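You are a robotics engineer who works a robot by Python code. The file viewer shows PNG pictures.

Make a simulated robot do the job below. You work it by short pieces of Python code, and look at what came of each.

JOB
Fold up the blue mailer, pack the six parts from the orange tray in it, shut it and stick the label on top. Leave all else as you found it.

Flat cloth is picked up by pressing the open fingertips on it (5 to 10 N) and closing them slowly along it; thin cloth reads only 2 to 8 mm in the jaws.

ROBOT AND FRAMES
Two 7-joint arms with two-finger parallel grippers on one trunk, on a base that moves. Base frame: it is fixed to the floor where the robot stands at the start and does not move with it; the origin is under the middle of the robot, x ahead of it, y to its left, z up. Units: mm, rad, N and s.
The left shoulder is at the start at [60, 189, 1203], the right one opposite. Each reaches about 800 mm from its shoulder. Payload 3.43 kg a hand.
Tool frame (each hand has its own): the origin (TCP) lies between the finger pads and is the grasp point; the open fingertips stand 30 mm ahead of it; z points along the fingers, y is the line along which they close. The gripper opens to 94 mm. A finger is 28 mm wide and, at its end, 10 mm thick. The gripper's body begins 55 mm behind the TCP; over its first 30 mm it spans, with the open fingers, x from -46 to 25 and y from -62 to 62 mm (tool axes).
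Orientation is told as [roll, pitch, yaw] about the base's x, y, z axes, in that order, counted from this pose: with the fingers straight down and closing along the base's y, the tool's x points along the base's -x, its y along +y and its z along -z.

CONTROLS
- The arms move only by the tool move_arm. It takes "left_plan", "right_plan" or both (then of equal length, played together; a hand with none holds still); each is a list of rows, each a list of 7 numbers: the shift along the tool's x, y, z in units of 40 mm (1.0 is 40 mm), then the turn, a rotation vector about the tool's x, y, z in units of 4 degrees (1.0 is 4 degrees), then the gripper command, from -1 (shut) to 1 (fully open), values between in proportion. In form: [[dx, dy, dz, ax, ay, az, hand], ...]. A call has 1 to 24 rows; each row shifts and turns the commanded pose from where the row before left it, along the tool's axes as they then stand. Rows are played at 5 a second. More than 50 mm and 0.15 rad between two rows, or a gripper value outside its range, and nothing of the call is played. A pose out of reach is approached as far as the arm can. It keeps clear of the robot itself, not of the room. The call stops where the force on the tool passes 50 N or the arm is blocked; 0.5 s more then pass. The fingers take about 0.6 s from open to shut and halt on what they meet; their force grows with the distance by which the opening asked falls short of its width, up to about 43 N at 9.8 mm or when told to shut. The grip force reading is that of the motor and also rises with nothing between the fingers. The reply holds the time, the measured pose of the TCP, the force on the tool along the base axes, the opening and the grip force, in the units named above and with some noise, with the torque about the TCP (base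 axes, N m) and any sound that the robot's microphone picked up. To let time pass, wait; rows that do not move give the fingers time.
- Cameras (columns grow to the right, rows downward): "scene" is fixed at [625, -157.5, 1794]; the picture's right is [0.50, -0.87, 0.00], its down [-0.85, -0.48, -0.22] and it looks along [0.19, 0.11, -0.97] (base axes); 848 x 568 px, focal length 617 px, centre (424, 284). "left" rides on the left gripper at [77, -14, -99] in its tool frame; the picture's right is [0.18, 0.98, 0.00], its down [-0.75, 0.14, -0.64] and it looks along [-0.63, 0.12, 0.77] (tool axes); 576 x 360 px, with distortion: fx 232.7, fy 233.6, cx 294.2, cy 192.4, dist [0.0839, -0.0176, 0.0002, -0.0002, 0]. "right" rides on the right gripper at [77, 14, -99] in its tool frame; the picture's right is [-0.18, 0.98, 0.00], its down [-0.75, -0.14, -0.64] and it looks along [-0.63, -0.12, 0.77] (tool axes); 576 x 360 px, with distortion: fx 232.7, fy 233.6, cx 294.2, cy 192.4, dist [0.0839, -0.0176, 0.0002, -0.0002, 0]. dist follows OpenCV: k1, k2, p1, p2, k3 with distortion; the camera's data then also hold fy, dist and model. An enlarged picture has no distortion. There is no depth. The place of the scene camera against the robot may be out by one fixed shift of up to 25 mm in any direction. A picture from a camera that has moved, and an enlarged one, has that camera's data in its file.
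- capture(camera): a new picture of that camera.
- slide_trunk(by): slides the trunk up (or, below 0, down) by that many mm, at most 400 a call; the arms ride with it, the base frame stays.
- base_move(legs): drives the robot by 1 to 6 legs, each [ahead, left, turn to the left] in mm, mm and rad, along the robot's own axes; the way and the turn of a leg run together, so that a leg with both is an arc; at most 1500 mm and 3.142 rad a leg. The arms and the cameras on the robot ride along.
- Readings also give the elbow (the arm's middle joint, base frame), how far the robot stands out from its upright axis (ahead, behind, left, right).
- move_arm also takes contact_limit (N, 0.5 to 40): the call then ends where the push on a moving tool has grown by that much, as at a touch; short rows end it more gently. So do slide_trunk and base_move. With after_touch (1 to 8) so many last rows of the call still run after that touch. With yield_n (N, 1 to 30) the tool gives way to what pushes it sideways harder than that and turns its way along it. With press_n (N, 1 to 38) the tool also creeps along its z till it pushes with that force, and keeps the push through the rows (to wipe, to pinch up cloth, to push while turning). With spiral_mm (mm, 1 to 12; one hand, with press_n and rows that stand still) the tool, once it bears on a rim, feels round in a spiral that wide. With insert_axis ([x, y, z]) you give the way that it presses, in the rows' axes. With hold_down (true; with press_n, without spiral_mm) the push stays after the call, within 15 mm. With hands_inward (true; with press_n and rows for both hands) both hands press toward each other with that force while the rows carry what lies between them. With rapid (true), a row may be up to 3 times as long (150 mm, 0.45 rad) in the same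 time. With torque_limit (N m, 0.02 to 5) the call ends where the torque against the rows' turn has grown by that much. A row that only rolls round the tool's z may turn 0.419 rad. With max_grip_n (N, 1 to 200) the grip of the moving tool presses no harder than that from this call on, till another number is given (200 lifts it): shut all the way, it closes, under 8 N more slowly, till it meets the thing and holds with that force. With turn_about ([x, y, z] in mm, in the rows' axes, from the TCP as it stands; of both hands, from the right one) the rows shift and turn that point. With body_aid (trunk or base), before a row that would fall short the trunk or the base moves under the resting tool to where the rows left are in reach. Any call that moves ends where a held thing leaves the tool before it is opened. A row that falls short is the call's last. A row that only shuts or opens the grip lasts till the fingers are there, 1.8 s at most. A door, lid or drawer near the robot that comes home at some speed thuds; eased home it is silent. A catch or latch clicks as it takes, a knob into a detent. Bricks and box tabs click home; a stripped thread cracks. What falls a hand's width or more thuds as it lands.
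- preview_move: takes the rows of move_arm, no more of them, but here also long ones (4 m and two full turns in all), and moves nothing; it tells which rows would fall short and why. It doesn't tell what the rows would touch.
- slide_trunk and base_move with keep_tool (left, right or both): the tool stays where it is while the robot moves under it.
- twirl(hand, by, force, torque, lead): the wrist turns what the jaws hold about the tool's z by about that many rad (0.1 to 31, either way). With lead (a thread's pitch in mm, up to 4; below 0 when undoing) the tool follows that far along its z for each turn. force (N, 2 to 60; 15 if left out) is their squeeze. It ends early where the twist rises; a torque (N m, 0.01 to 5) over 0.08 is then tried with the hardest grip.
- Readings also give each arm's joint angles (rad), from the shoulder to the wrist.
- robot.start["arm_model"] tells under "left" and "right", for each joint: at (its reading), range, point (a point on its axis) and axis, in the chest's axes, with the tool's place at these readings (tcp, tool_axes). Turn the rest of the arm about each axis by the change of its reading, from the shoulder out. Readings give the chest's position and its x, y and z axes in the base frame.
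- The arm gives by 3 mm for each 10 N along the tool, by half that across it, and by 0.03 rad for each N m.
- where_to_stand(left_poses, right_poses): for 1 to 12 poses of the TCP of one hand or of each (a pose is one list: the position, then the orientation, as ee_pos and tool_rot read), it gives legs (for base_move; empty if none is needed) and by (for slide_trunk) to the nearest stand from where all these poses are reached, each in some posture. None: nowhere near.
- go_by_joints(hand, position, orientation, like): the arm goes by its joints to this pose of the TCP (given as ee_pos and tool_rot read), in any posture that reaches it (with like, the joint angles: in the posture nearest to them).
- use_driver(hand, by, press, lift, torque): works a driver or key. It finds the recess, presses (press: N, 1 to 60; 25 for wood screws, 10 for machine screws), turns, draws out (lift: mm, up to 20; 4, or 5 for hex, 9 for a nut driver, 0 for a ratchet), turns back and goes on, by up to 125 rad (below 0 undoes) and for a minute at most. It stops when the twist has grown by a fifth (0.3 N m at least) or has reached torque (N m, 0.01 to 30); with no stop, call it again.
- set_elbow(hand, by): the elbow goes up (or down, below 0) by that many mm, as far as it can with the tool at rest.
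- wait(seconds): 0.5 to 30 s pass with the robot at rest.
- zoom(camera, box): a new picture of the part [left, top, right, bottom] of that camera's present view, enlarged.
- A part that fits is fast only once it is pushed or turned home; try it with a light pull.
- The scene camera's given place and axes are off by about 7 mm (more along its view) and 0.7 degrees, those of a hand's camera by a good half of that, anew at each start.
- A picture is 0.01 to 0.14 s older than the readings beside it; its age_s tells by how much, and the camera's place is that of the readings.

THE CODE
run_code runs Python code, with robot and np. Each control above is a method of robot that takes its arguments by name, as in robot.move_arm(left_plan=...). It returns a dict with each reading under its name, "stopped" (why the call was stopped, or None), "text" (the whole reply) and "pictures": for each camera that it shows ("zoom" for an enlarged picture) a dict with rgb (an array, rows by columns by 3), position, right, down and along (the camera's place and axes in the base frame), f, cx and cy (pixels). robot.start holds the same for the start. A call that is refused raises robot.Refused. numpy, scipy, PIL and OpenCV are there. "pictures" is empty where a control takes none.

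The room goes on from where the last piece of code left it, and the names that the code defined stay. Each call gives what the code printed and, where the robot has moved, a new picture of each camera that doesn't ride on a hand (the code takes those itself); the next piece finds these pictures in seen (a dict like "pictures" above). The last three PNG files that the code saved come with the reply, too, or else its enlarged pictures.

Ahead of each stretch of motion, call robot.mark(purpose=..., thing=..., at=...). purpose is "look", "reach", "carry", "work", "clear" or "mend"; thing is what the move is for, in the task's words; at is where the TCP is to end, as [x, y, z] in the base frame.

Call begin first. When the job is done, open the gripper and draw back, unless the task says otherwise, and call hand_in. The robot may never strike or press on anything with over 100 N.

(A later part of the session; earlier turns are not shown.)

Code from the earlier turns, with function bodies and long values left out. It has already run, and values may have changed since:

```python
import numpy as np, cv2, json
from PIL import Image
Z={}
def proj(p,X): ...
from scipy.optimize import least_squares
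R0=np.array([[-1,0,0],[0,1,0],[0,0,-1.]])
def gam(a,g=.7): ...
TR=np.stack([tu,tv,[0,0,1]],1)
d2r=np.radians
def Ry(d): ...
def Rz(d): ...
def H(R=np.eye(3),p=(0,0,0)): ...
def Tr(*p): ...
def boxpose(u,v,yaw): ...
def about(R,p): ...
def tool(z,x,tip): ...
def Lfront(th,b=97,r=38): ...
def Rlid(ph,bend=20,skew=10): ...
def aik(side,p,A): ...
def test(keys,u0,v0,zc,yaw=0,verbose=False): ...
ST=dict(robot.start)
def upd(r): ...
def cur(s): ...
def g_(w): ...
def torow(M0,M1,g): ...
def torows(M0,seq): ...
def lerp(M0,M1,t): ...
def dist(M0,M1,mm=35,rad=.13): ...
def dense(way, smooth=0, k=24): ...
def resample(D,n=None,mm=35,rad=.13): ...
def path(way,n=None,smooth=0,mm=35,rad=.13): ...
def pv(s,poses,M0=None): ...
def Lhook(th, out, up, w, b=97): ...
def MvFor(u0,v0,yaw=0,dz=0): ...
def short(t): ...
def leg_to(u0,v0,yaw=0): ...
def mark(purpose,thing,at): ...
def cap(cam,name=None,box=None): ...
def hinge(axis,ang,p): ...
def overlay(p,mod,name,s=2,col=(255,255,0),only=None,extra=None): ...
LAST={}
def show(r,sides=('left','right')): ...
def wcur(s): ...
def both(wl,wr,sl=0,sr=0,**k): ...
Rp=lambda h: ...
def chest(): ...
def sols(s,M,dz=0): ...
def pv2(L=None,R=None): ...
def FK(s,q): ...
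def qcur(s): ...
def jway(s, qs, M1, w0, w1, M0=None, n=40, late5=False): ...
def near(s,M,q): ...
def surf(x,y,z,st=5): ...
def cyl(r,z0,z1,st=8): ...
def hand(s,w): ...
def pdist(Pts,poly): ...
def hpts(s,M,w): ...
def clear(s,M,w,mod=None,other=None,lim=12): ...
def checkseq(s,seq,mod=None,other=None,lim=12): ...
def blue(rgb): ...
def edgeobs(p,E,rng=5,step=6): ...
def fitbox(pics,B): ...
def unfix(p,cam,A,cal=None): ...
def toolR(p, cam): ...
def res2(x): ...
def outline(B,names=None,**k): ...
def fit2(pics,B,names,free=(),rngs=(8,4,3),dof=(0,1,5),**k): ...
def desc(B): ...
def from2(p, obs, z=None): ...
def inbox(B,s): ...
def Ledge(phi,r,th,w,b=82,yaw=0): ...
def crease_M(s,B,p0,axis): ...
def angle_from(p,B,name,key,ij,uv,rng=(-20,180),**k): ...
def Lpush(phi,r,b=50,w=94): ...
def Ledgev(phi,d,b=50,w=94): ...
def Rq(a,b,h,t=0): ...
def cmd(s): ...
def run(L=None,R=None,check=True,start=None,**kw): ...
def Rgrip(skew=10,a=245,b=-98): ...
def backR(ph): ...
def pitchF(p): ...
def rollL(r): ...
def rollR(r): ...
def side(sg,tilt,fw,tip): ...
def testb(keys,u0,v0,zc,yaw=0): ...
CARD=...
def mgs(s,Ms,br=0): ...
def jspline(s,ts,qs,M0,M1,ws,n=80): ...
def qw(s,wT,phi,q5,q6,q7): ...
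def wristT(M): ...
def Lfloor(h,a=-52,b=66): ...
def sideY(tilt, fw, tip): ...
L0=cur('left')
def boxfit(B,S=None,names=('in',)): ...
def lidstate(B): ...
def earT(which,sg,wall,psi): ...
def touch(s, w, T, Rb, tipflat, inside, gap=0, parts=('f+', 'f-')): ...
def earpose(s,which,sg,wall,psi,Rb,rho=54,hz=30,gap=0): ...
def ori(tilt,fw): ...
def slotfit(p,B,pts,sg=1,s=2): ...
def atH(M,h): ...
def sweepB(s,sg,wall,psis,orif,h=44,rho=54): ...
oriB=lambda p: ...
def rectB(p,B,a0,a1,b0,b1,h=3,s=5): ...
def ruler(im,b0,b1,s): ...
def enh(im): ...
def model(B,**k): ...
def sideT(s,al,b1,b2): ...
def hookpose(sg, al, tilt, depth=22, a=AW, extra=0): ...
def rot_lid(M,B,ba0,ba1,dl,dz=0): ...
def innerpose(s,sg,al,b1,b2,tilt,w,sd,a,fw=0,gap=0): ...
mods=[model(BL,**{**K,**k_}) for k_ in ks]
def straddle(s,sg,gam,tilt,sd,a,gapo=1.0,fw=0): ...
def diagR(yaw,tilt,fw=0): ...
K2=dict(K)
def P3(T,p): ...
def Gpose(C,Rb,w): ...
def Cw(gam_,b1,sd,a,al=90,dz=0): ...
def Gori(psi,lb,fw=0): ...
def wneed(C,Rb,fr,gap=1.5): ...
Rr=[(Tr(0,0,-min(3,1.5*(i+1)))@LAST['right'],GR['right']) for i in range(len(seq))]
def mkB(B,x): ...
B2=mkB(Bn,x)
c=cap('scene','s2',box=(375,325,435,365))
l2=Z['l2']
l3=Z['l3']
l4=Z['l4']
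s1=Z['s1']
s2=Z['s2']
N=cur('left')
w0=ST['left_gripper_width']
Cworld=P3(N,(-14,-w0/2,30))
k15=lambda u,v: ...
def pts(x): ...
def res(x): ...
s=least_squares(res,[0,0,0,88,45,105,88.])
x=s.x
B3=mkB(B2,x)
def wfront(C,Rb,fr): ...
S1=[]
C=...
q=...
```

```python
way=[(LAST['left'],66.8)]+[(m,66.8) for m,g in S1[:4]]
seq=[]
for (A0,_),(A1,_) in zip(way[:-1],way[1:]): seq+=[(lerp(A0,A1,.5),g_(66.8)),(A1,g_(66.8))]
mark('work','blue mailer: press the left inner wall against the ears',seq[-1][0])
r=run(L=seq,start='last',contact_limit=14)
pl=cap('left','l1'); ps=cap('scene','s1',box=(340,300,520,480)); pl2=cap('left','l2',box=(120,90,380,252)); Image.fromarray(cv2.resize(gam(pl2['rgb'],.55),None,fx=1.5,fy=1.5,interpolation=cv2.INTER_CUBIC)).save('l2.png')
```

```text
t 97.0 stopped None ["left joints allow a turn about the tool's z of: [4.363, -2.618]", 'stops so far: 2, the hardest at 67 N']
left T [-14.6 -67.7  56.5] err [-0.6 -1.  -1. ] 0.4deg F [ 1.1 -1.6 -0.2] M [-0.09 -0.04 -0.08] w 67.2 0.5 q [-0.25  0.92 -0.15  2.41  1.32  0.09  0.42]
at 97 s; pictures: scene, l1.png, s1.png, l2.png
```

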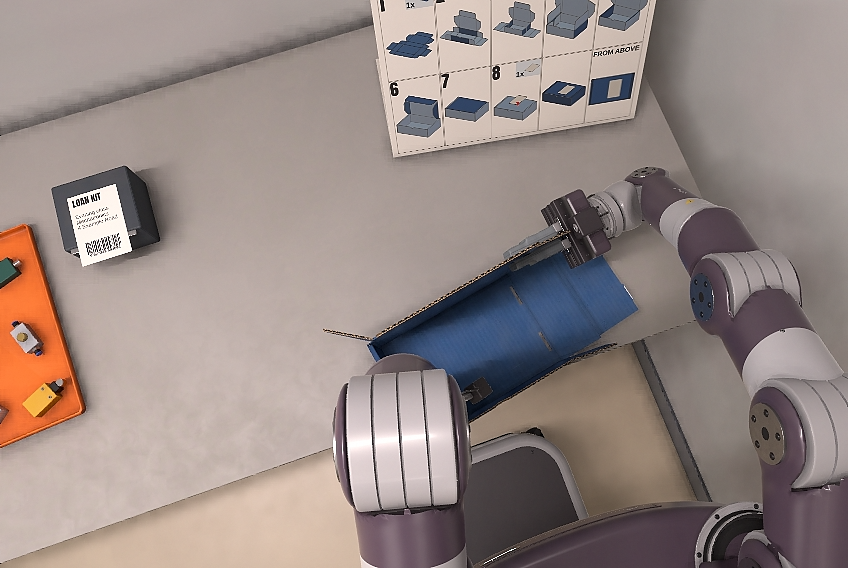

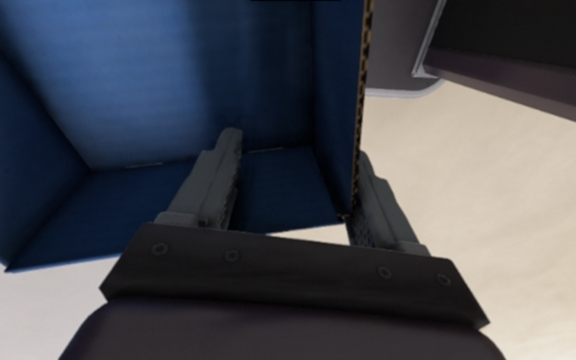

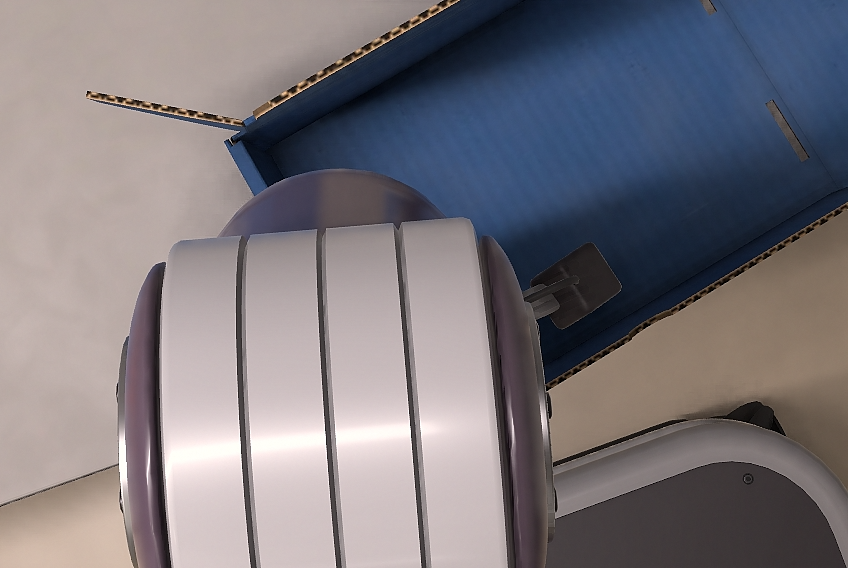

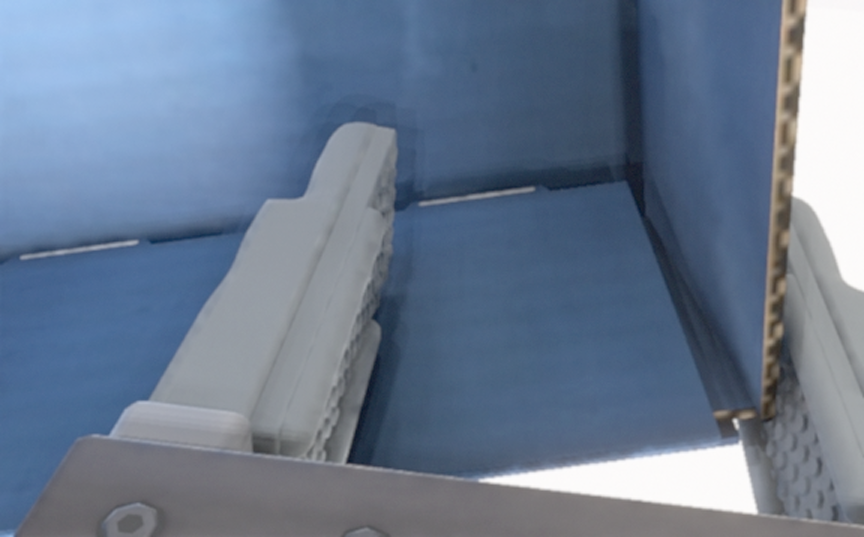

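```python
a=cap('left','l3',box=(300,190,364,230)); b=cap('left','l4',box=(0,150,200,275)); c=cap('scene','s2',box=(375,315,425,349))
for n in('l3','l4'): Image.fromarray(cv2.resize(gam(Z[n]['rgb'],.55),None,fx=1.5,fy=1.5,interpolation=cv2.INTER_CUBIC)).save(n+'g.png')
Image.fromarray(gam(c['rgb'],.7)).save('s2g.png')
```

```text
at 97 s; pictures: l3g.png, l4g.png, s2g.png
```

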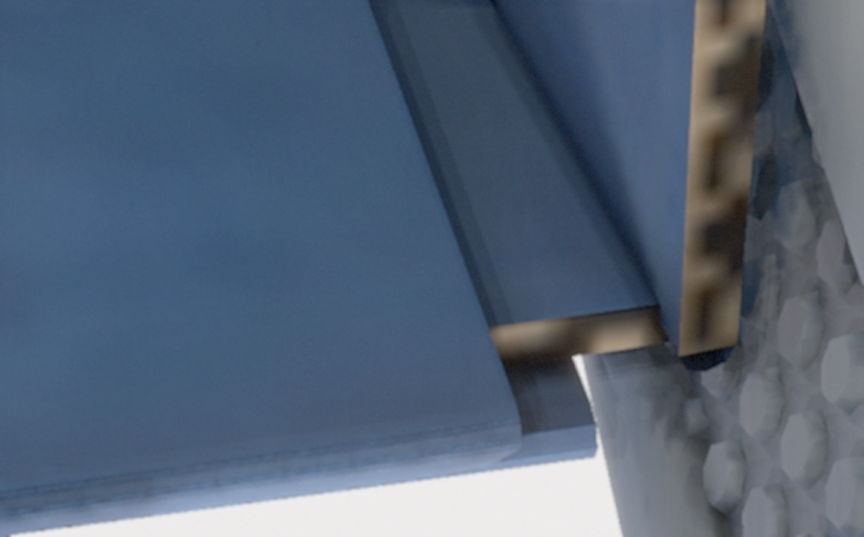

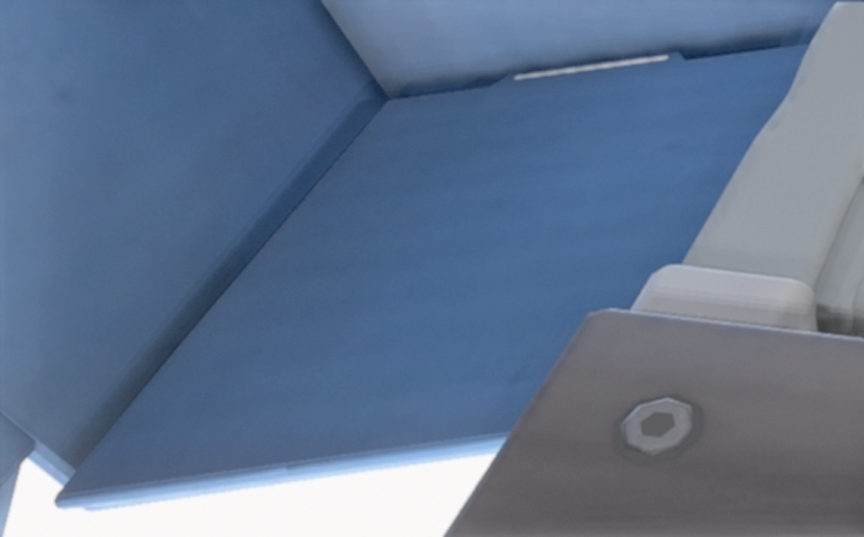

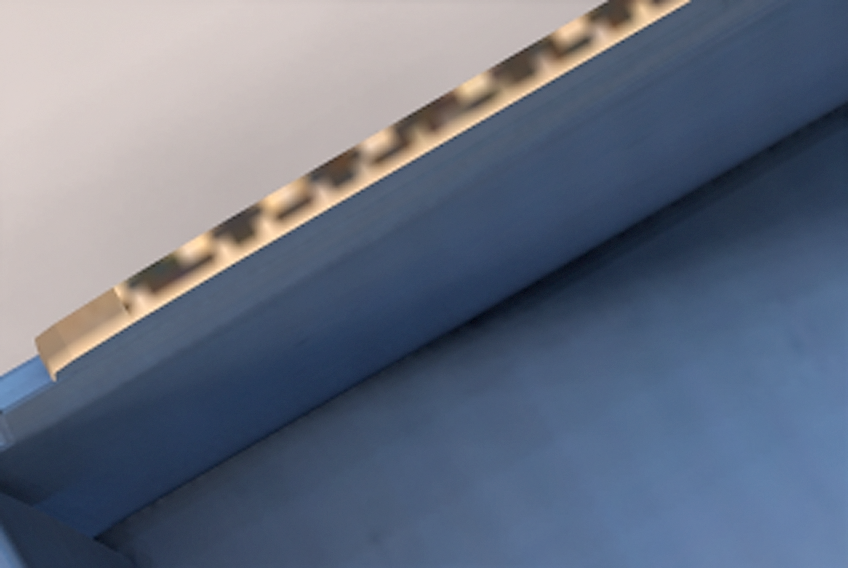

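```python
l2=Z['l2']; l3=Z['l3']; l4=Z['l4']; s1=Z['s1']; s2=Z['s2']
N=cur('left'); w0=ST['left_gripper_width']; Cworld=P3(N,(-14,-w0/2,30))
def pts(x):
    B=mkB(B3,x); al,b1,b2,fr=x[3:]; O,Sp,I=sideT(1,al,b1,b2); F=hinge('y',fr,(-82.5,0))
    return [(l2,P3(B@I,(-75,276.2,0)),k15(627,181)),(l4,P3(B@I,(75,276.2,0)),k15(388,100)),(l3,P3(B@O,(-82.7,198.6,.5)),k15(596,456)),(l3,P3(B@I,(-78.5,205.6,0)),k15(516,405)),(l4,P3(B@I,(78.5,205.6,0)),k15(57,498)),
      (l3,P3(B@F,(-153.7,122.5,3)),k15(679,355)),(l3,P3(B@F,(-153.7,122.5,0)),k15(739,347)),
      (s1,P3(B,(-26.3,-119.2,2)),(771,102)),(s1,P3(B,(-60,-119.2,2)),(804,160)),(s1,P3(B@O,(82.7,198.6,0)),(224,142))]
def res(x):
    r=[]
    for p,X,uv in pts(x):
        d=(X-p['position'])@p['along']; r+=list((proj(p,X)[0]-uv)*d/p['f']*(.5 if p is s1 or p is s2 else 1))
    B=mkB(B3,x); c=P3(np.linalg.inv(B@sideT(1,*x[3:6])[2]),Cworld)
    return np.r_[r,(c[2]-.5)*.7]
s=least_squares(res,[0,0,0,89,60,112,87.]); print(s.x.round(1),s.fun.round(1)); x=s.x
B4=mkB(B3,x); print(desc(B4)); print(P3(np.linalg.inv(B4),Cworld).round(1),P3(np.linalg.inv(B4@sideT(1,*x[3:6])[2]),Cworld).round(1))
print('tab tip',P3(sideT(1,*x[3:6])[2],(-43,279.2,1.5)).round(1))
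K2.update(outL=x[3],spL=x[4],inL=x[5],front=x[6]); overlay(Z['l2'],model(B4,**K2),'o1',only=('front','outL','spL','inL','slotL')); print(lidstate(B4))
```

```text
[  0.4   0.4  -0.5  90.3  52.  120.4  85.9] [-0.1  0.6  0.5 -0.3  0.1  0.6  0.5  0.5  0.  -0.3 -0.2  0.2  0.3  0.  -0.5 -0.6  0.3 -0.6  0.4 -1.   1. ]
(array([  65.5, -164.6,    0. ]), array([ 0.,  0., 11.]))
[-27.1 113.2  22.9] [-27.1 261.8   2. ]
tab tip [-43.  110.5   5.7]
back 88.5 len 71.2 lid 97.5 yaw -3.6
(np.float64(88.45869219318001), np.float64(9.039479232562101))
at 97 s; pictures: o1.png
```

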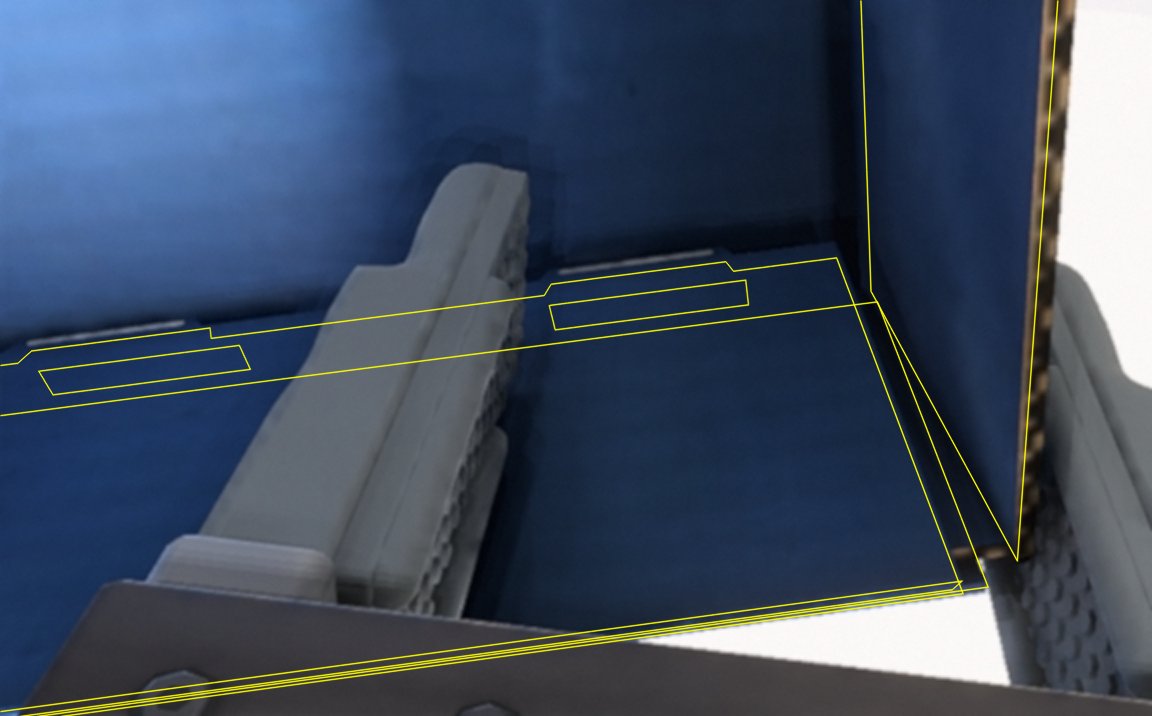

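```python
q=qcur('left'); seq=[]; K2.update(outL=90,spL=60,inL=117)
tb=[(73,1.5,-7,67.2,115.2,22),(69,0.5,-7.5,67.2,116.5,21.3),(63,0.5,-8,67.2,116.8,21),(56,0.5,-8,64,116.8,21),(49,0.5,-8.5,59,116.8,21),(42,0.5,-8.5,52,116.8,21),(35,0.5,-9,45,116.6,21),(28,0.5,-9,38,116.4,21),(21,.5,-9,31,116.2,21),(14,.5,-9,25,116,21),(7,.3,-9,20,115.7,21),(0,0,-9,16,115.4,21)]
for psi,lb,fw,w,cb,ch in tb:
    Rb=Gori(psi,lb,fw); C=np.array([-27,cb,ch]); M=B4@Gpose(C,Rb,w); q=near('left',M,q); print(psi,w,wneed(C,Rb,84,2),q.round(2)); seq.append((M,g_(w)))
checkseq('left',seq[-3:],model(B4,**K2),('right',cur('right'),6),lim=10)
print(np.round(torows(cmd('left'),seq),2)[:2]); print(short(pv2(L=seq)))
```

```text
73 67.2 71.5 [-0.25  0.81  0.08  2.25  0.7   0.12  1.02]
69 67.2 70.0 [-0.25  0.85  0.03  2.28  0.54  0.12  1.1 ]
63 67.2 67.5 [-0.24  0.85  0.03  2.28  0.52  0.13  1.  ]
56 64 59.5 [-0.22  0.85  0.02  2.28  0.5   0.13  0.88]
49 59 51.0 [-0.21  0.78  0.16  2.19  0.41  0.16  0.84]
42 52 42.0 [-0.2   0.82  0.08  2.22  0.41  0.16  0.72]
35 45 35.0 [-0.19  0.78  0.17  2.15  0.35  0.2   0.64]
28 38 30.0 [-0.19  0.83  0.09  2.18  0.35  0.2   0.52]
21 31 30.0 [-0.19  0.89 -0.01  2.23  0.35  0.2   0.4 ]
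14 25 30.0 [-0.19  0.78  0.18  2.11  0.31  0.22  0.32]
7 20 30.0 [-0.19  0.82  0.13  2.13  0.29  0.22  0.21]
0 16 30.0 [-0.2   0.85  0.08  2.15  0.27  0.22  0.11]
left 0 {'f+/outL': 8.7, 'f+/spL': 8.7, 'f-/earFL': 6.4, 'f-/outL': 8.3, 'f-/spL': 2.7, 'f-/inL': 1.6}
left 1 {'f+/outL': 7.4, 'f+/spL': 7.2, 'f-/earFL': 6.8, 'f-/outL': 8.8, 'f-/spL': 3.2, 'f-/inL': 1.9}
left 2 {'f+/earFL': 8.6, 'f+/outL': 6.6, 'f+/spL': 6.2, 'f-/earFL': 6.7, 'f-/outL': 9.4, 'f-/spL': 3.8, 'f-/inL': 2.2}
[[-0.06 -0.01  0.   -0.44 -0.27  0.34  0.43]
 [-0.08  0.02  0.01 -0.2  -0.19  0.97  0.43]]
every row is in reach
at 97 s; pictures: scene
```

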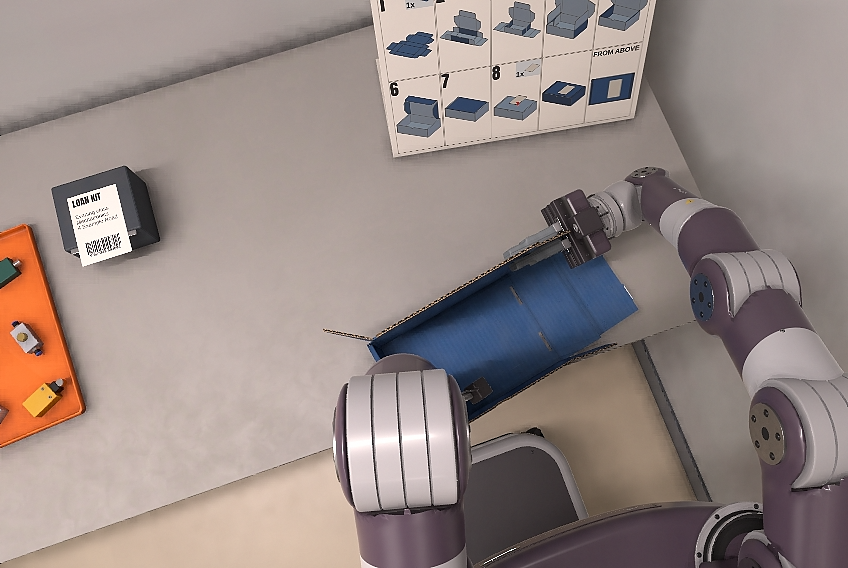

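```python
mark('work','blue mailer: clamp the left double wall',seq[-1][0])
r=run(L=seq,contact_limit=15)
pl=cap('left','l1'); ps=cap('scene','s1',box=(340,300,520,480)); pl2=cap('left','l2',box=(160,20,420,182)); Image.fromarray(cv2.resize(gam(pl2['rgb'],.55),None,fx=1.5,fy=1.5,interpolation=cv2.INTER_CUBIC)).save('l2.png')
```

```text
t 99.8 stopped None ["left joints allow a turn about the tool's z of: [3.142, -2.793]", 'stops so far: 2, the hardest at 67 N']
left T [  5.5 -48.   54.8] err [-0.9  2.3  2. ] 0.6deg F [-3.1  4.9  1.4] M [-0.06 -0.05 -0.09] w 16.7 4.0 q [-0.19  0.97 -0.18  2.29  0.3   0.22  0.08]
at 100 s; pictures: scene, l1.png, s1.png, l2.png
```

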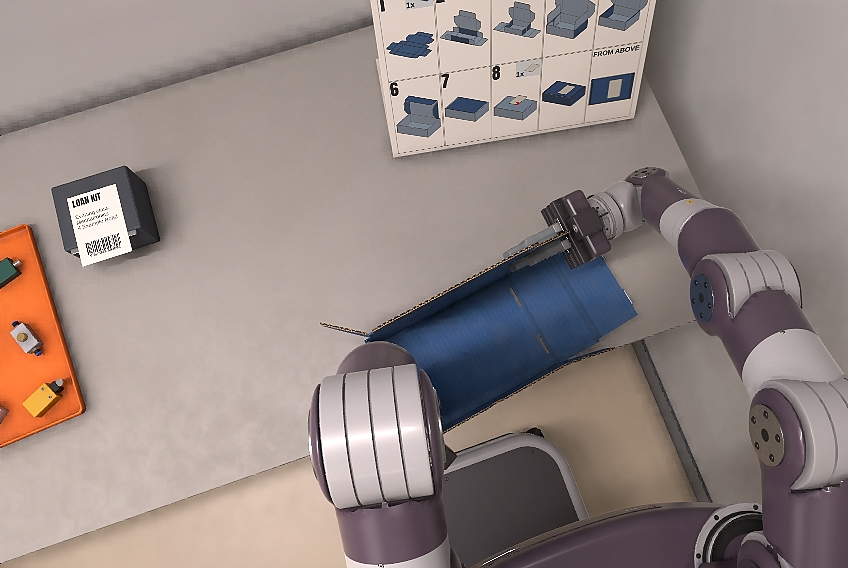

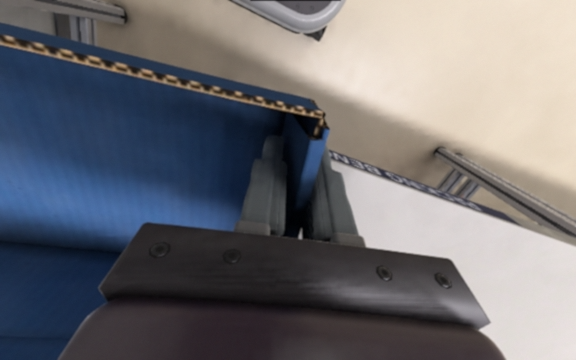

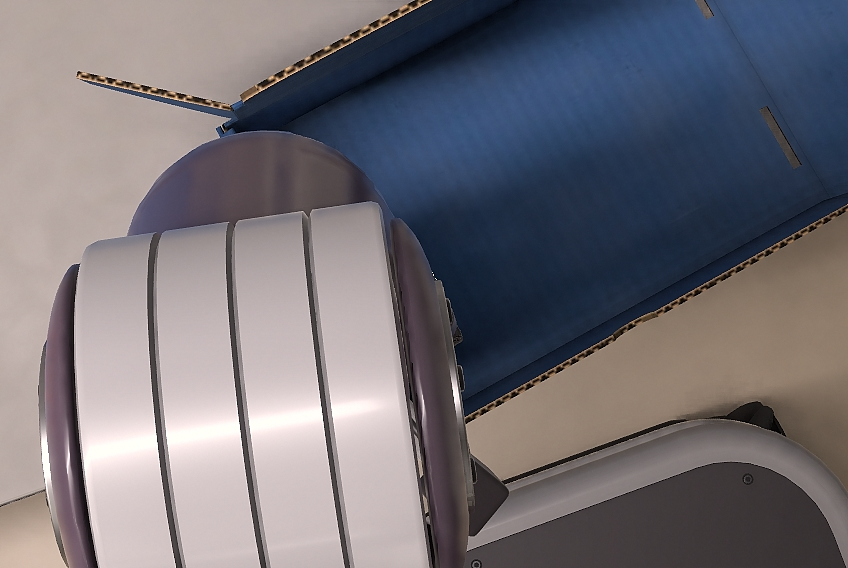

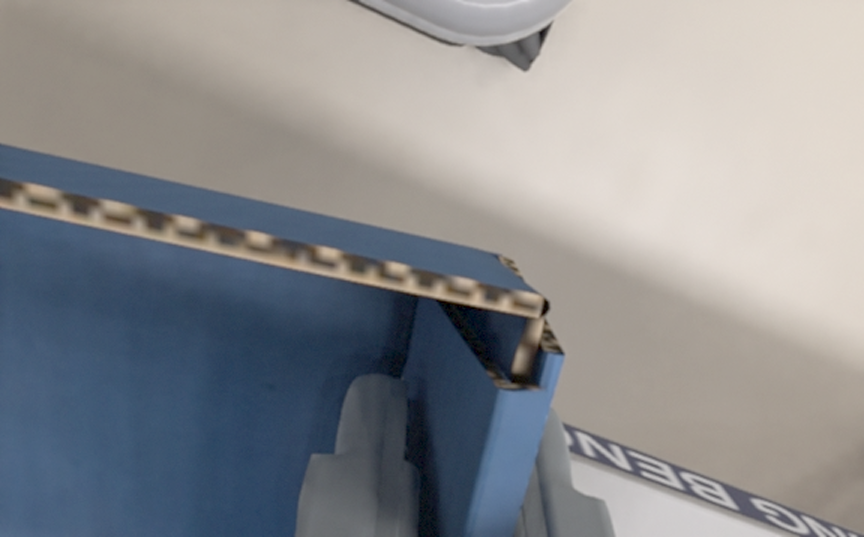

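```python
a=cap('left','l3',box=(270,90,366,150)); Image.fromarray(cv2.resize(gam(a['rgb'],.5),None,fx=1.5,fy=1.5,interpolation=cv2.INTER_CUBIC)).save('l3g.png')
print(r['text'])
```

```text
time_s: 99.8
left_ee_pos: [638.4, -143.9, 875.3]
left_tool_rot: [-0.003, 0.167, 1.042]
left_force: [-5.7, 0.9, 1.4]
left_ft_torque: [0.0, -0.08, -0.09]
left_gripper_width: 16.7
left_grasp_force: 4.0
left_joint angles: [-0.19, 0.97, -0.18, 2.293, 0.297, 0.22, 0.08]
left_elbow: [615.9, -144.5, 1343.6]
right_ee_pos: [909.7, -177.8, 978.8]
right_tool_rot: [-2.242, -1.401, -1.475]
right_force: [-0.5, 2.8, 19.9]
right_ft_torque: [0.32, 0.01, -0.03]
right_gripper_width: 6.5
right_grasp_force: 43.0
right_joint angles: [0.253, 1.148, 0.73, 0.618, -1.831, -1.89, 0.492]
right_elbow: [924.1, -398.0, 1154.1]
left joints allow a turn about the tool's z of: [3.142, -2.793]
trunk travel left (down, up): [-741.0, 249.0]
robot x, y, heading: [508.3, -482.4, 0.852]
stands out: [575.0, 261.0, 266.0, 350.0]
chest position: [507.7, -479.6, 1168.0]
chest axes: [[0.6553, 0.7554, 0.0001], [-0.7554, 0.6553, -0.0008], [-0.0007, 0.0004, 1.0]]
stops so far: 2, the hardest at 67 N
at 100 s; pictures: l3.png, l3g.png
```

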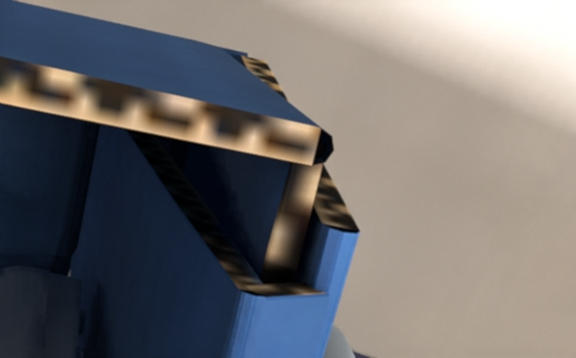

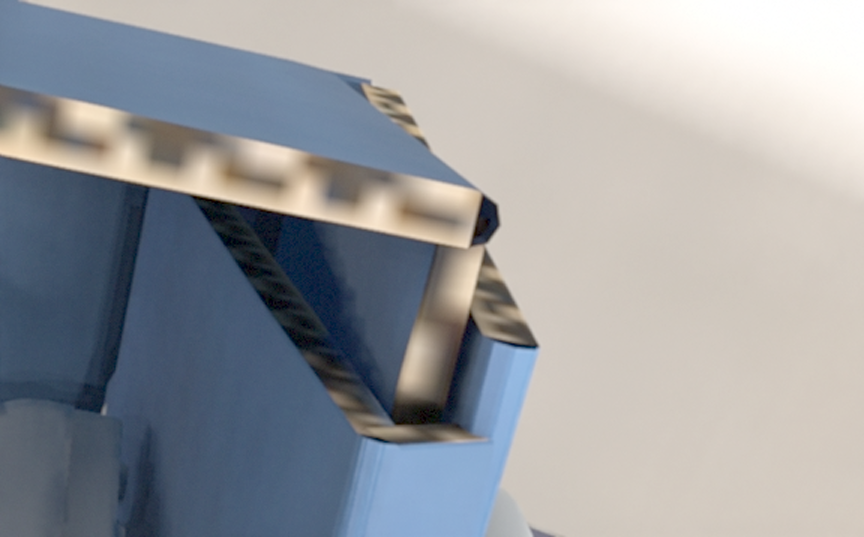

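```python
M0=cmd('left'); bh=B4[:3,1]; sh=lambda db,dz: Tr(*(bh*db+np.array([0,0,dz])))@M0
seq=[(sh(0.8,0),-1),(sh(0.8,0),-1),(sh(0.8,0),-1)]+[(sh(0.8,-d),-1) for d in(2,4,6,8,10,12)]
mark('work','blue mailer: press the left tabs into their slots',seq[-1][0])
r=run(L=seq,contact_limit=34,max_grip_n=20)
a=cap('left','l3',box=(250,80,378,160)); Image.fromarray(cv2.resize(gam(a['rgb'],.5),None,fx=1.5,fy=1.5,interpolation=cv2.INTER_CUBIC)).save('l3.png')
```

```text
t 102.3 stopped None ["left joints allow a turn about the tool's z of: [3.142, -2.967]", 'stops so far: 2, the hardest at 67 N']
left T [  6.1 -47.5  49.6] err [0.2 0.7 7.3] 0.5deg F [-4.2  5.1 26. ] M [ 0.04 -0.02 -0.22] w 13.1 19.2 q [-0.19  0.98 -0.17  2.28  0.28  0.21  0.09]
at 102 s; pictures: scene, l3.png
```

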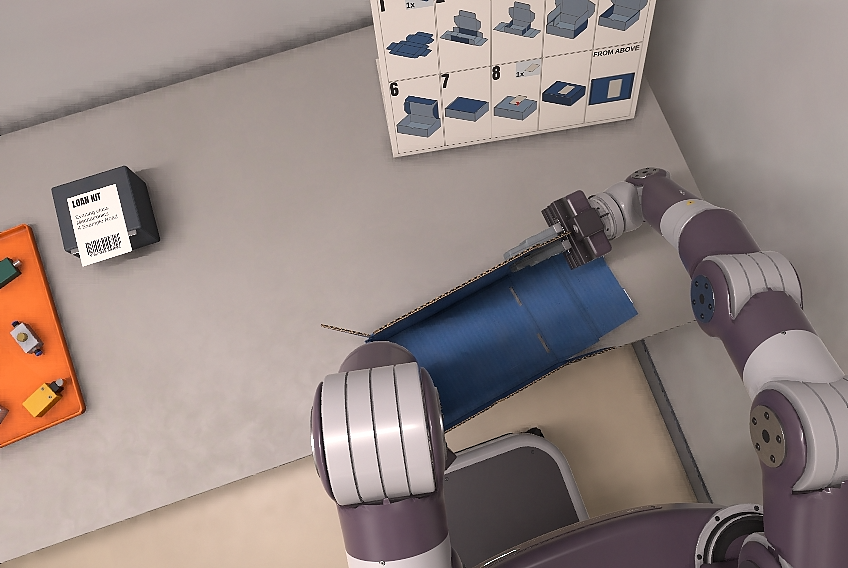

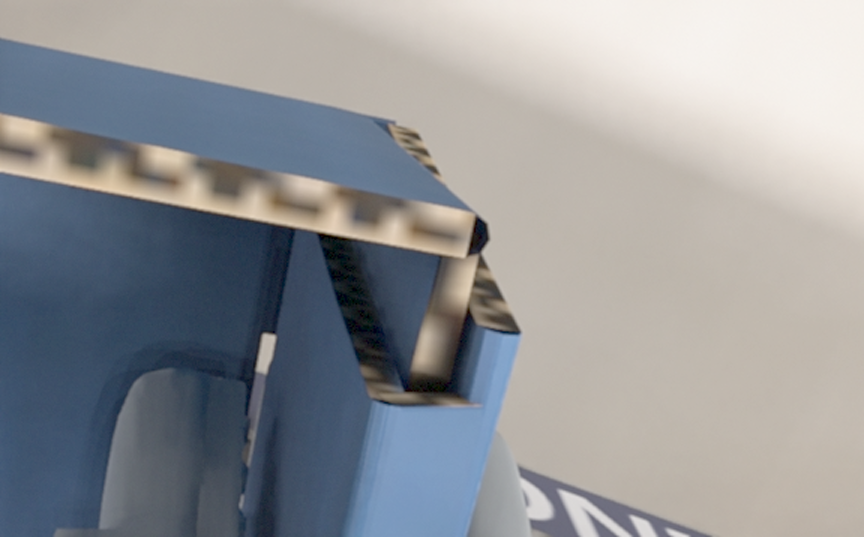

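```python
l3=Z['l3']; s1=cap('scene','s1',box=(340,300,520,480))
def pts(x):
    B=mkB(B4,x); al,b1,b2,fr=x[3:]; O,Sp,I=sideT(1,al,b1,b2); F=hinge('y',fr,(-82.5,0))
    return [(l3,P3(B@O,(-82.7,198.6,0)),k15(521,333)),(l3,P3(B@O,(-82.7,198.6,3)),k15(479,324)),(l3,P3(B@Sp,(-78.5,205.6,0)),k15(388,403)),(l3,P3(B@Sp,(-78.5,198.6,0)),k15(480,405)),(l3,P3(B@I,(-78.5,205.6,0)),k15(369,396)),
      (l3,P3(B@F,(-153.7,122.5,3)),k15(468,256)),(l3,P3(B@F,(-153.7,122.5,0)),k15(476,214)),(l3,P3(B,(-60,116.8,3)),k15(262,333)),(l3,P3(B,(-82.7,127.2,1.5)),k15(412,127))]
def res(x):
    r=[]
    for p,X,uv in pts(x):
        d=(X-p['position'])@p['along']; r+=list((proj(p,X)[0]-uv)*d/p['f'])
    B=mkB(B4,x); F=hinge('y',x[6],(-82.5,0)); A_,B_=proj(l3,[P3(B@F,(-153.7,122.5,3)),P3(B@F,(-153.7,90,3))]); sl=np.degrees(np.arctan2(*(A_-B_)[::-1]))
    I=sideT(1,*x[3:6])[2]; A_,B_=proj(l3,[P3(B@I,(-78.5,205.6,0)),P3(B@I,(-75,276,0))]); sl2=np.degrees(np.arctan2(*(A_-B_)))
    return np.r_[r,(sl-10.06)*.5,(sl2-np.degrees(np.arctan2(369-318,396-234)))*.3]
s=least_squares(res,[2,3,-1,90,70,110,85.]); print(s.x.round(1),s.fun.round(1)); x=s.x
B5=mkB(B4,x); print(desc(B5)); print('tab tip',P3(sideT(1,*x[3:6])[2],(-43,279.2,1.5)).round(1)); print(inbox(B5,'left').round(2))
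K2.update(outL=x[3],spL=x[4],inL=x[5],front=x[6]); overlay(dict(l3,rgb=gam(l3['rgb'],.5)),model(B5,**K2),'o1',only=('front','outL','spL','inL','slotL','earFL')); print(lidstate(B5))
print(P3(earT('F',1,x[6],90),(-148.5,175,1.5)))
```

```text
[  3.1   3.8  -1.1  90.6  61.4 117.2  86.3] [ 0.1  0.1 -0.4  0.   0.3  0.4  0.8  0.3 -0.9  0.  -0.2  0.4  0.1 -0.4  0.2  0.1  0.1 -0.9  0.4  0. ]
(array([  67.8, -160.2,    0. ]), array([0. , 0. , 9.9]))
tab tip [-43.  117.7   4.1]
[[ -0.99  -0.01  -0.16 -41.49]
 [ -0.01   1.    -0.   121.62]
 [  0.16   0.    -0.99  49.57]
 [  0.     0.     0.     1.  ]]
back 90.5 len 72.1 lid 97.7 yaw -2.5
(np.float64(90.47357541408208), np.float64(7.262859204252052))
[-34.365 122.5    70.748]
at 102 s; pictures: s1.png, o1.png
```

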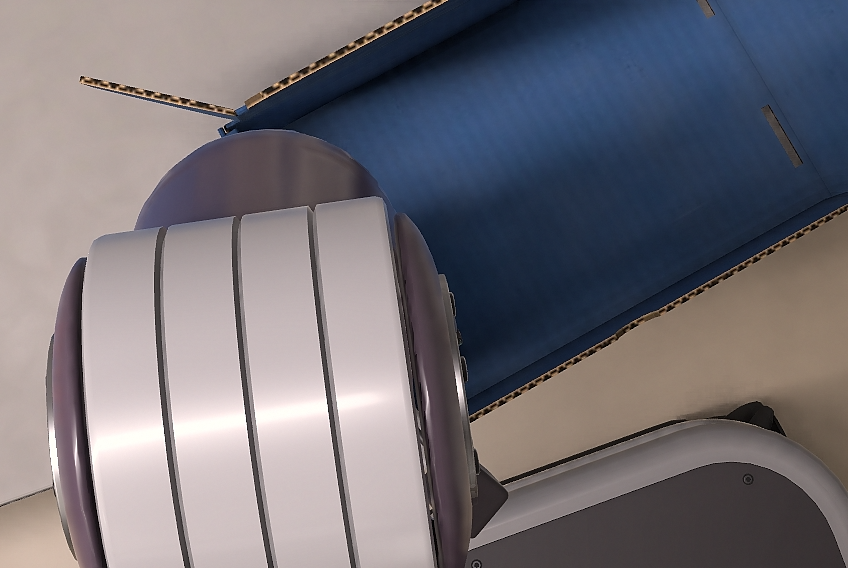

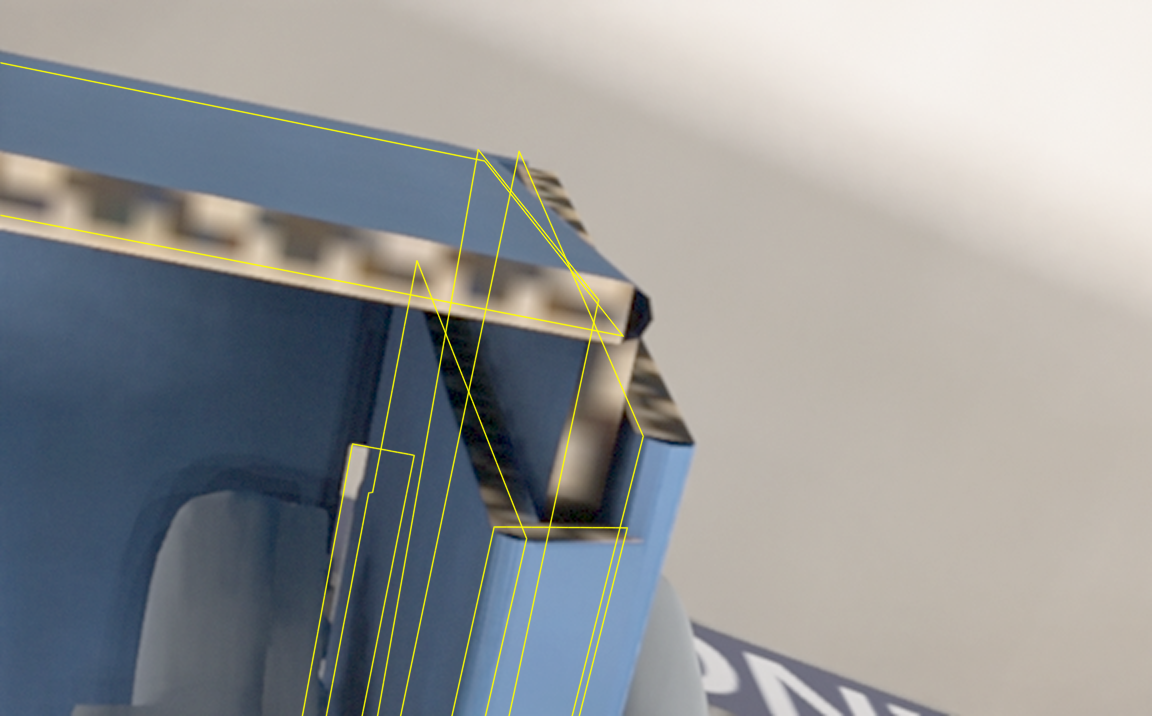

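```python
print(ST['right_grasp_force'], (np.array(ST['right_force'])@TR).round(1))
BR5=B5
R0=LAST['right']; errR=cur('right')[:3,3]-R0[:3,3]; print('errR',(errR@TR).round(1))
n=8; Rr=[]; Ll=[]; mods=[]
Nl=inbox(B5,'left'); Pl=Nl[:3,3].copy(); Pl[1]=122.6
L0=LAST['left']
for i in range(n):
    t=(i+1)/n; dl=-27*min(1,t*1.25)
    Rr.append((rot_lid(R0,BR5,90,90,dl,dz=4*min(1,t*4)),-1))
    fw=-9-20*max(0,(t-.125)/.875); Ll.append((B5@H(Gori(0,0,fw),Pl),g_(16.2)))
    mods.append(model(B5,**dict(K2,back=90,lid=7.5+dl)))
print(mgs('right',[m for m,g in Rr],-1),mgs('left',[m for m,g in Ll],1)); print(short(pv2(L=Ll,R=Rr)))
for i in range(n):
    c=clear('left',Ll[i][0],16,{k:v for k,v in mods[i].items() if k in('lid','tuck','wingL','back','front')},('right',Rr[i][0],6),25); print(i,c,clear('right',Rr[i][0],6,dict(CARD,**{k:v for k,v in mods[i].items() if k in('earBR','outR','inR','back')}),None,25))
print(np.round(torows(L0,Ll),2)[:2])
```

```text
43.1 [ 3.2  0.9 17.8]
Traceback (most recent call last):
  File "code119", line 3, in <module>
    R0=LAST['right']; errR=cur('right')[:3,3]-R0[:3,3]; print('errR',(errR@TR).round(1))
                           ~~~^^^^^^^^^
  File "code16", line 8, in cur
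    def cur(s): return H(rpy2R(ST[s+'_tool_rot']),ST[s+'_ee_pos'])
                         ~~~~~^^^^^^^^^^^^^^^^^^^
  File "code8", line 32, in rpy2R
    def rpy2R(rpy): return Rot.from_euler('xyz',rpy).as_matrix()@R0
                           ~~~~~~~~~~~~~~~~~~~~~~~~~~~~~~~~~~~~~^~~
ValueError: matmul: Input operand 1 has a mismatch in its core dimension 0, with gufunc signature (n?,k),(k,m?)->(n?,m?) (size 4 is different from 3)
at 102 s; pictures: none, as the robot has not moved
```

```python
R0=np.diag([-1.,1,-1])
import types,dis
deps=set()
def gl(co):
    for ins in dis.get_instructions(co):
        if ins.opname=='LOAD_GLOBAL': deps.add(ins.argval)
    for c_ in co.co_consts:
        if isinstance(c_,types.CodeType): gl(c_)
for k_,f_ in list(globals().items()):
    if isinstance(f_,types.FunctionType) and f_.__code__.co_filename.startswith('code'): gl(f_.__code__)
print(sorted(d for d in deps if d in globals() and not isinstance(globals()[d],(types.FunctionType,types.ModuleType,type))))
print(desc(cur('left')))
Rc=LAST['right']; errR=cur('right')[:3,3]-Rc[:3,3]; print('errR',(errR@TR).round(1))
n=8; Rr=[]; Ll=[]; mods=[]
Nl=inbox(B5,'left'); Pl=Nl[:3,3].copy(); Pl[1]=122.6
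for i in range(n):
    t=(i+1)/n; dl=-27*min(1,t*1.25)
    Rr.append((rot_lid(Rc,B5,90,90,dl,dz=4*min(1,t*4)),-1))
    fw=-9-20*max(0,(t-.125)/.875); Ll.append((B5@H(Gori(0,0,fw),Pl),g_(16.2)))
    mods.append(model(B5,**dict(K2,back=90,lid=7.5+dl)))
print(mgs('right',[m for m,g in Rr],-1),mgs('left',[m for m,g in Ll],1)); print(short(pv2(L=Ll,R=Rr)))
for i in range(n):
    c=clear('left',Ll[i][0],16,{k:v for k,v in mods[i].items() if k in('lid','tuck','wingL','back','front')},('right',Rr[i][0],6),25); print(i,c,clear('right',Rr[i][0],6,dict(CARD,**{k:v for k,v in mods[i].items() if k in('earBR','outR','inR','back')}),None,25))
print(np.round(torows(LAST['left'],Ll),2)[:2])
```

```text
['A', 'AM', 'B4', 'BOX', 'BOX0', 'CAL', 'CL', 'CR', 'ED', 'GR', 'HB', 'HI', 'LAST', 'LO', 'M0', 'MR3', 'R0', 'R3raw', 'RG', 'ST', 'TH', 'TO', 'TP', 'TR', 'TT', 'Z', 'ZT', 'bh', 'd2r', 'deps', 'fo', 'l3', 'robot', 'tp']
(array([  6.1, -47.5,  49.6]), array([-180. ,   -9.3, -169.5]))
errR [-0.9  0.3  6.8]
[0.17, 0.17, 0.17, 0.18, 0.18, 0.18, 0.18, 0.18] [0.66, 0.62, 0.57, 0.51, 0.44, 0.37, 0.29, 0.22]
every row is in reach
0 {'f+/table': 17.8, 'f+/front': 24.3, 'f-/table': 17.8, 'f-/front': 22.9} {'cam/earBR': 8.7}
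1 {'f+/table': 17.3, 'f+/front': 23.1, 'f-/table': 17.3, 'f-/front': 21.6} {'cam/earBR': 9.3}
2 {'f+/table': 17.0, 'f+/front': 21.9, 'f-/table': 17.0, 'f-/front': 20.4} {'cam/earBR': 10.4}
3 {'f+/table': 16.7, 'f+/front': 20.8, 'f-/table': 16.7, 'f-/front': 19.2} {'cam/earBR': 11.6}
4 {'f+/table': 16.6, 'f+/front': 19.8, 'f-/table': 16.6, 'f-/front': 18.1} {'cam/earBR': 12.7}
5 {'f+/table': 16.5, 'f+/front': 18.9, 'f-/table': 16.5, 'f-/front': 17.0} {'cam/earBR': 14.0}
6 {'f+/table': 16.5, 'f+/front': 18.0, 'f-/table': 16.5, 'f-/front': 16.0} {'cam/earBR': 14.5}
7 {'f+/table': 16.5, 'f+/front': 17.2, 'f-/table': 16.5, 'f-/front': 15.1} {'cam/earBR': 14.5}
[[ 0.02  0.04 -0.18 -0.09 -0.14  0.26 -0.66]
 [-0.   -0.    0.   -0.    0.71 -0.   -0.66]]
at 102 s; pictures: scene
```

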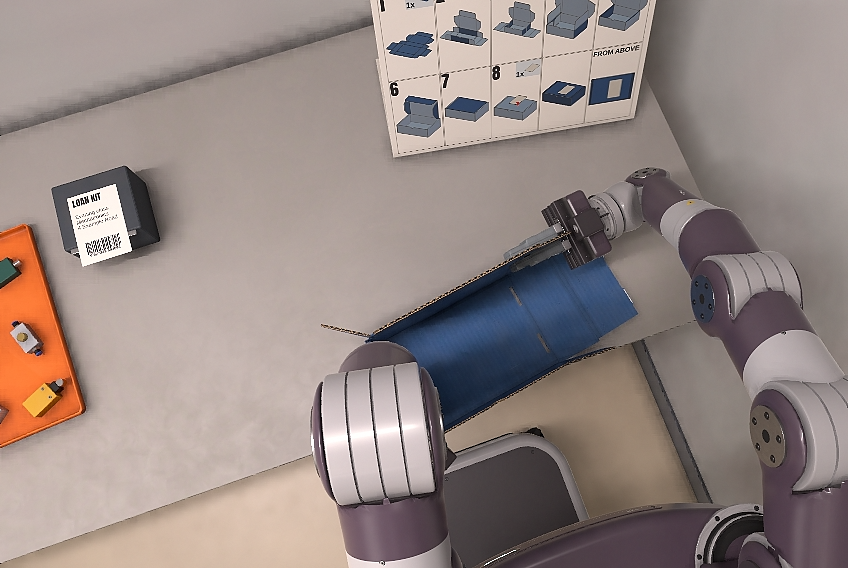

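```python
Ll[0]=(Ll[0][0],-1)
Rr=[(rot_lid(Rc,B5,90,90,-24*min(1,(i+1)/n*1.25),dz=4*min(1,(i+1)/n*4)),-1) for i in range(n)]
Mend=Tr(0,0,-18)@Ll[-1][0]
mark('work','blue mailer: press the top of the left wall down',Mend)
r=run(L=Ll,R=Rr,start='last',contact_limit=25)
a=cap('left','l3',box=(230,60,390,160)); Image.fromarray(cv2.resize(gam(a['rgb'],.5),None,fx=1.5,fy=1.5,interpolation=cv2.INTER_CUBIC)).save('l3.png')
if not r['stopped']:
    Mt=LAST['left']; seq=[(Tr(0,0,-d)@Mt,-1) for d in(0,3,6,8,10,12,14,16,18)]
    r=run(L=seq,start='last',contact_limit=32,max_grip_n=8)
    a=cap('left','l4',box=(230,60,390,160)); Image.fromarray(cv2.resize(gam(a['rgb'],.5),None,fx=1.5,fy=1.5,interpolation=cv2.INTER_CUBIC)).save('l4.png')
```

```text
t 104.6 stopped None ["left joints allow a turn about the tool's z of: [2.967, -2.793]", "right joints allow a turn about the tool's z of: [2.094, -4.189]", 'stops so far: 2, the hardest at 67 N']
left T [  5.3 -45.8  49. ] err [-0.6  0.7 -0.6] 0.6deg F [-3.4  2.8  3.2] M [-0.03 -0.27 -0.1 ] w 16.9 4.9 q [-0.13  1.12 -0.21  2.04  0.22  0.69  0.09]
right T [ 192.6 -271.1  155.7] err [ 1.4 -0.4  1. ] 1.3deg F [ 2.6 -2.2  2.6] M [ 0.39 -0.36 -0.16] w 6.3 43.2 q [ 0.24  1.27  0.55  0.62 -1.78 -1.86  0.98]
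t 107.2 stopped stopped in row 9 (left hand): the force on the tool changed by as much as was asked; the commanded pose now lies on the row's line, as far along as the tool got ["left joints allow a turn about the tool's z of: [2.967, -2.793]", 'stops so far: 2, the hardest at 67 N', "stopped in row 9 (left hand): the force on the tool changed by as much as was asked; the commanded pose now lies on the row's line, as far along as the tool got"]
left T [  8.3 -45.7  42. ] err [ 2.3  0.8 10.4] 4.5deg F [-1.6  1.4  6.4] M [ 0.08 -0.75 -0.22] w 13.6 5.3 q [-0.14  1.1  -0.19  2.06  0.22  0.59  0.09]
at 107 s; pictures: scene, l3.png, l4.png
```

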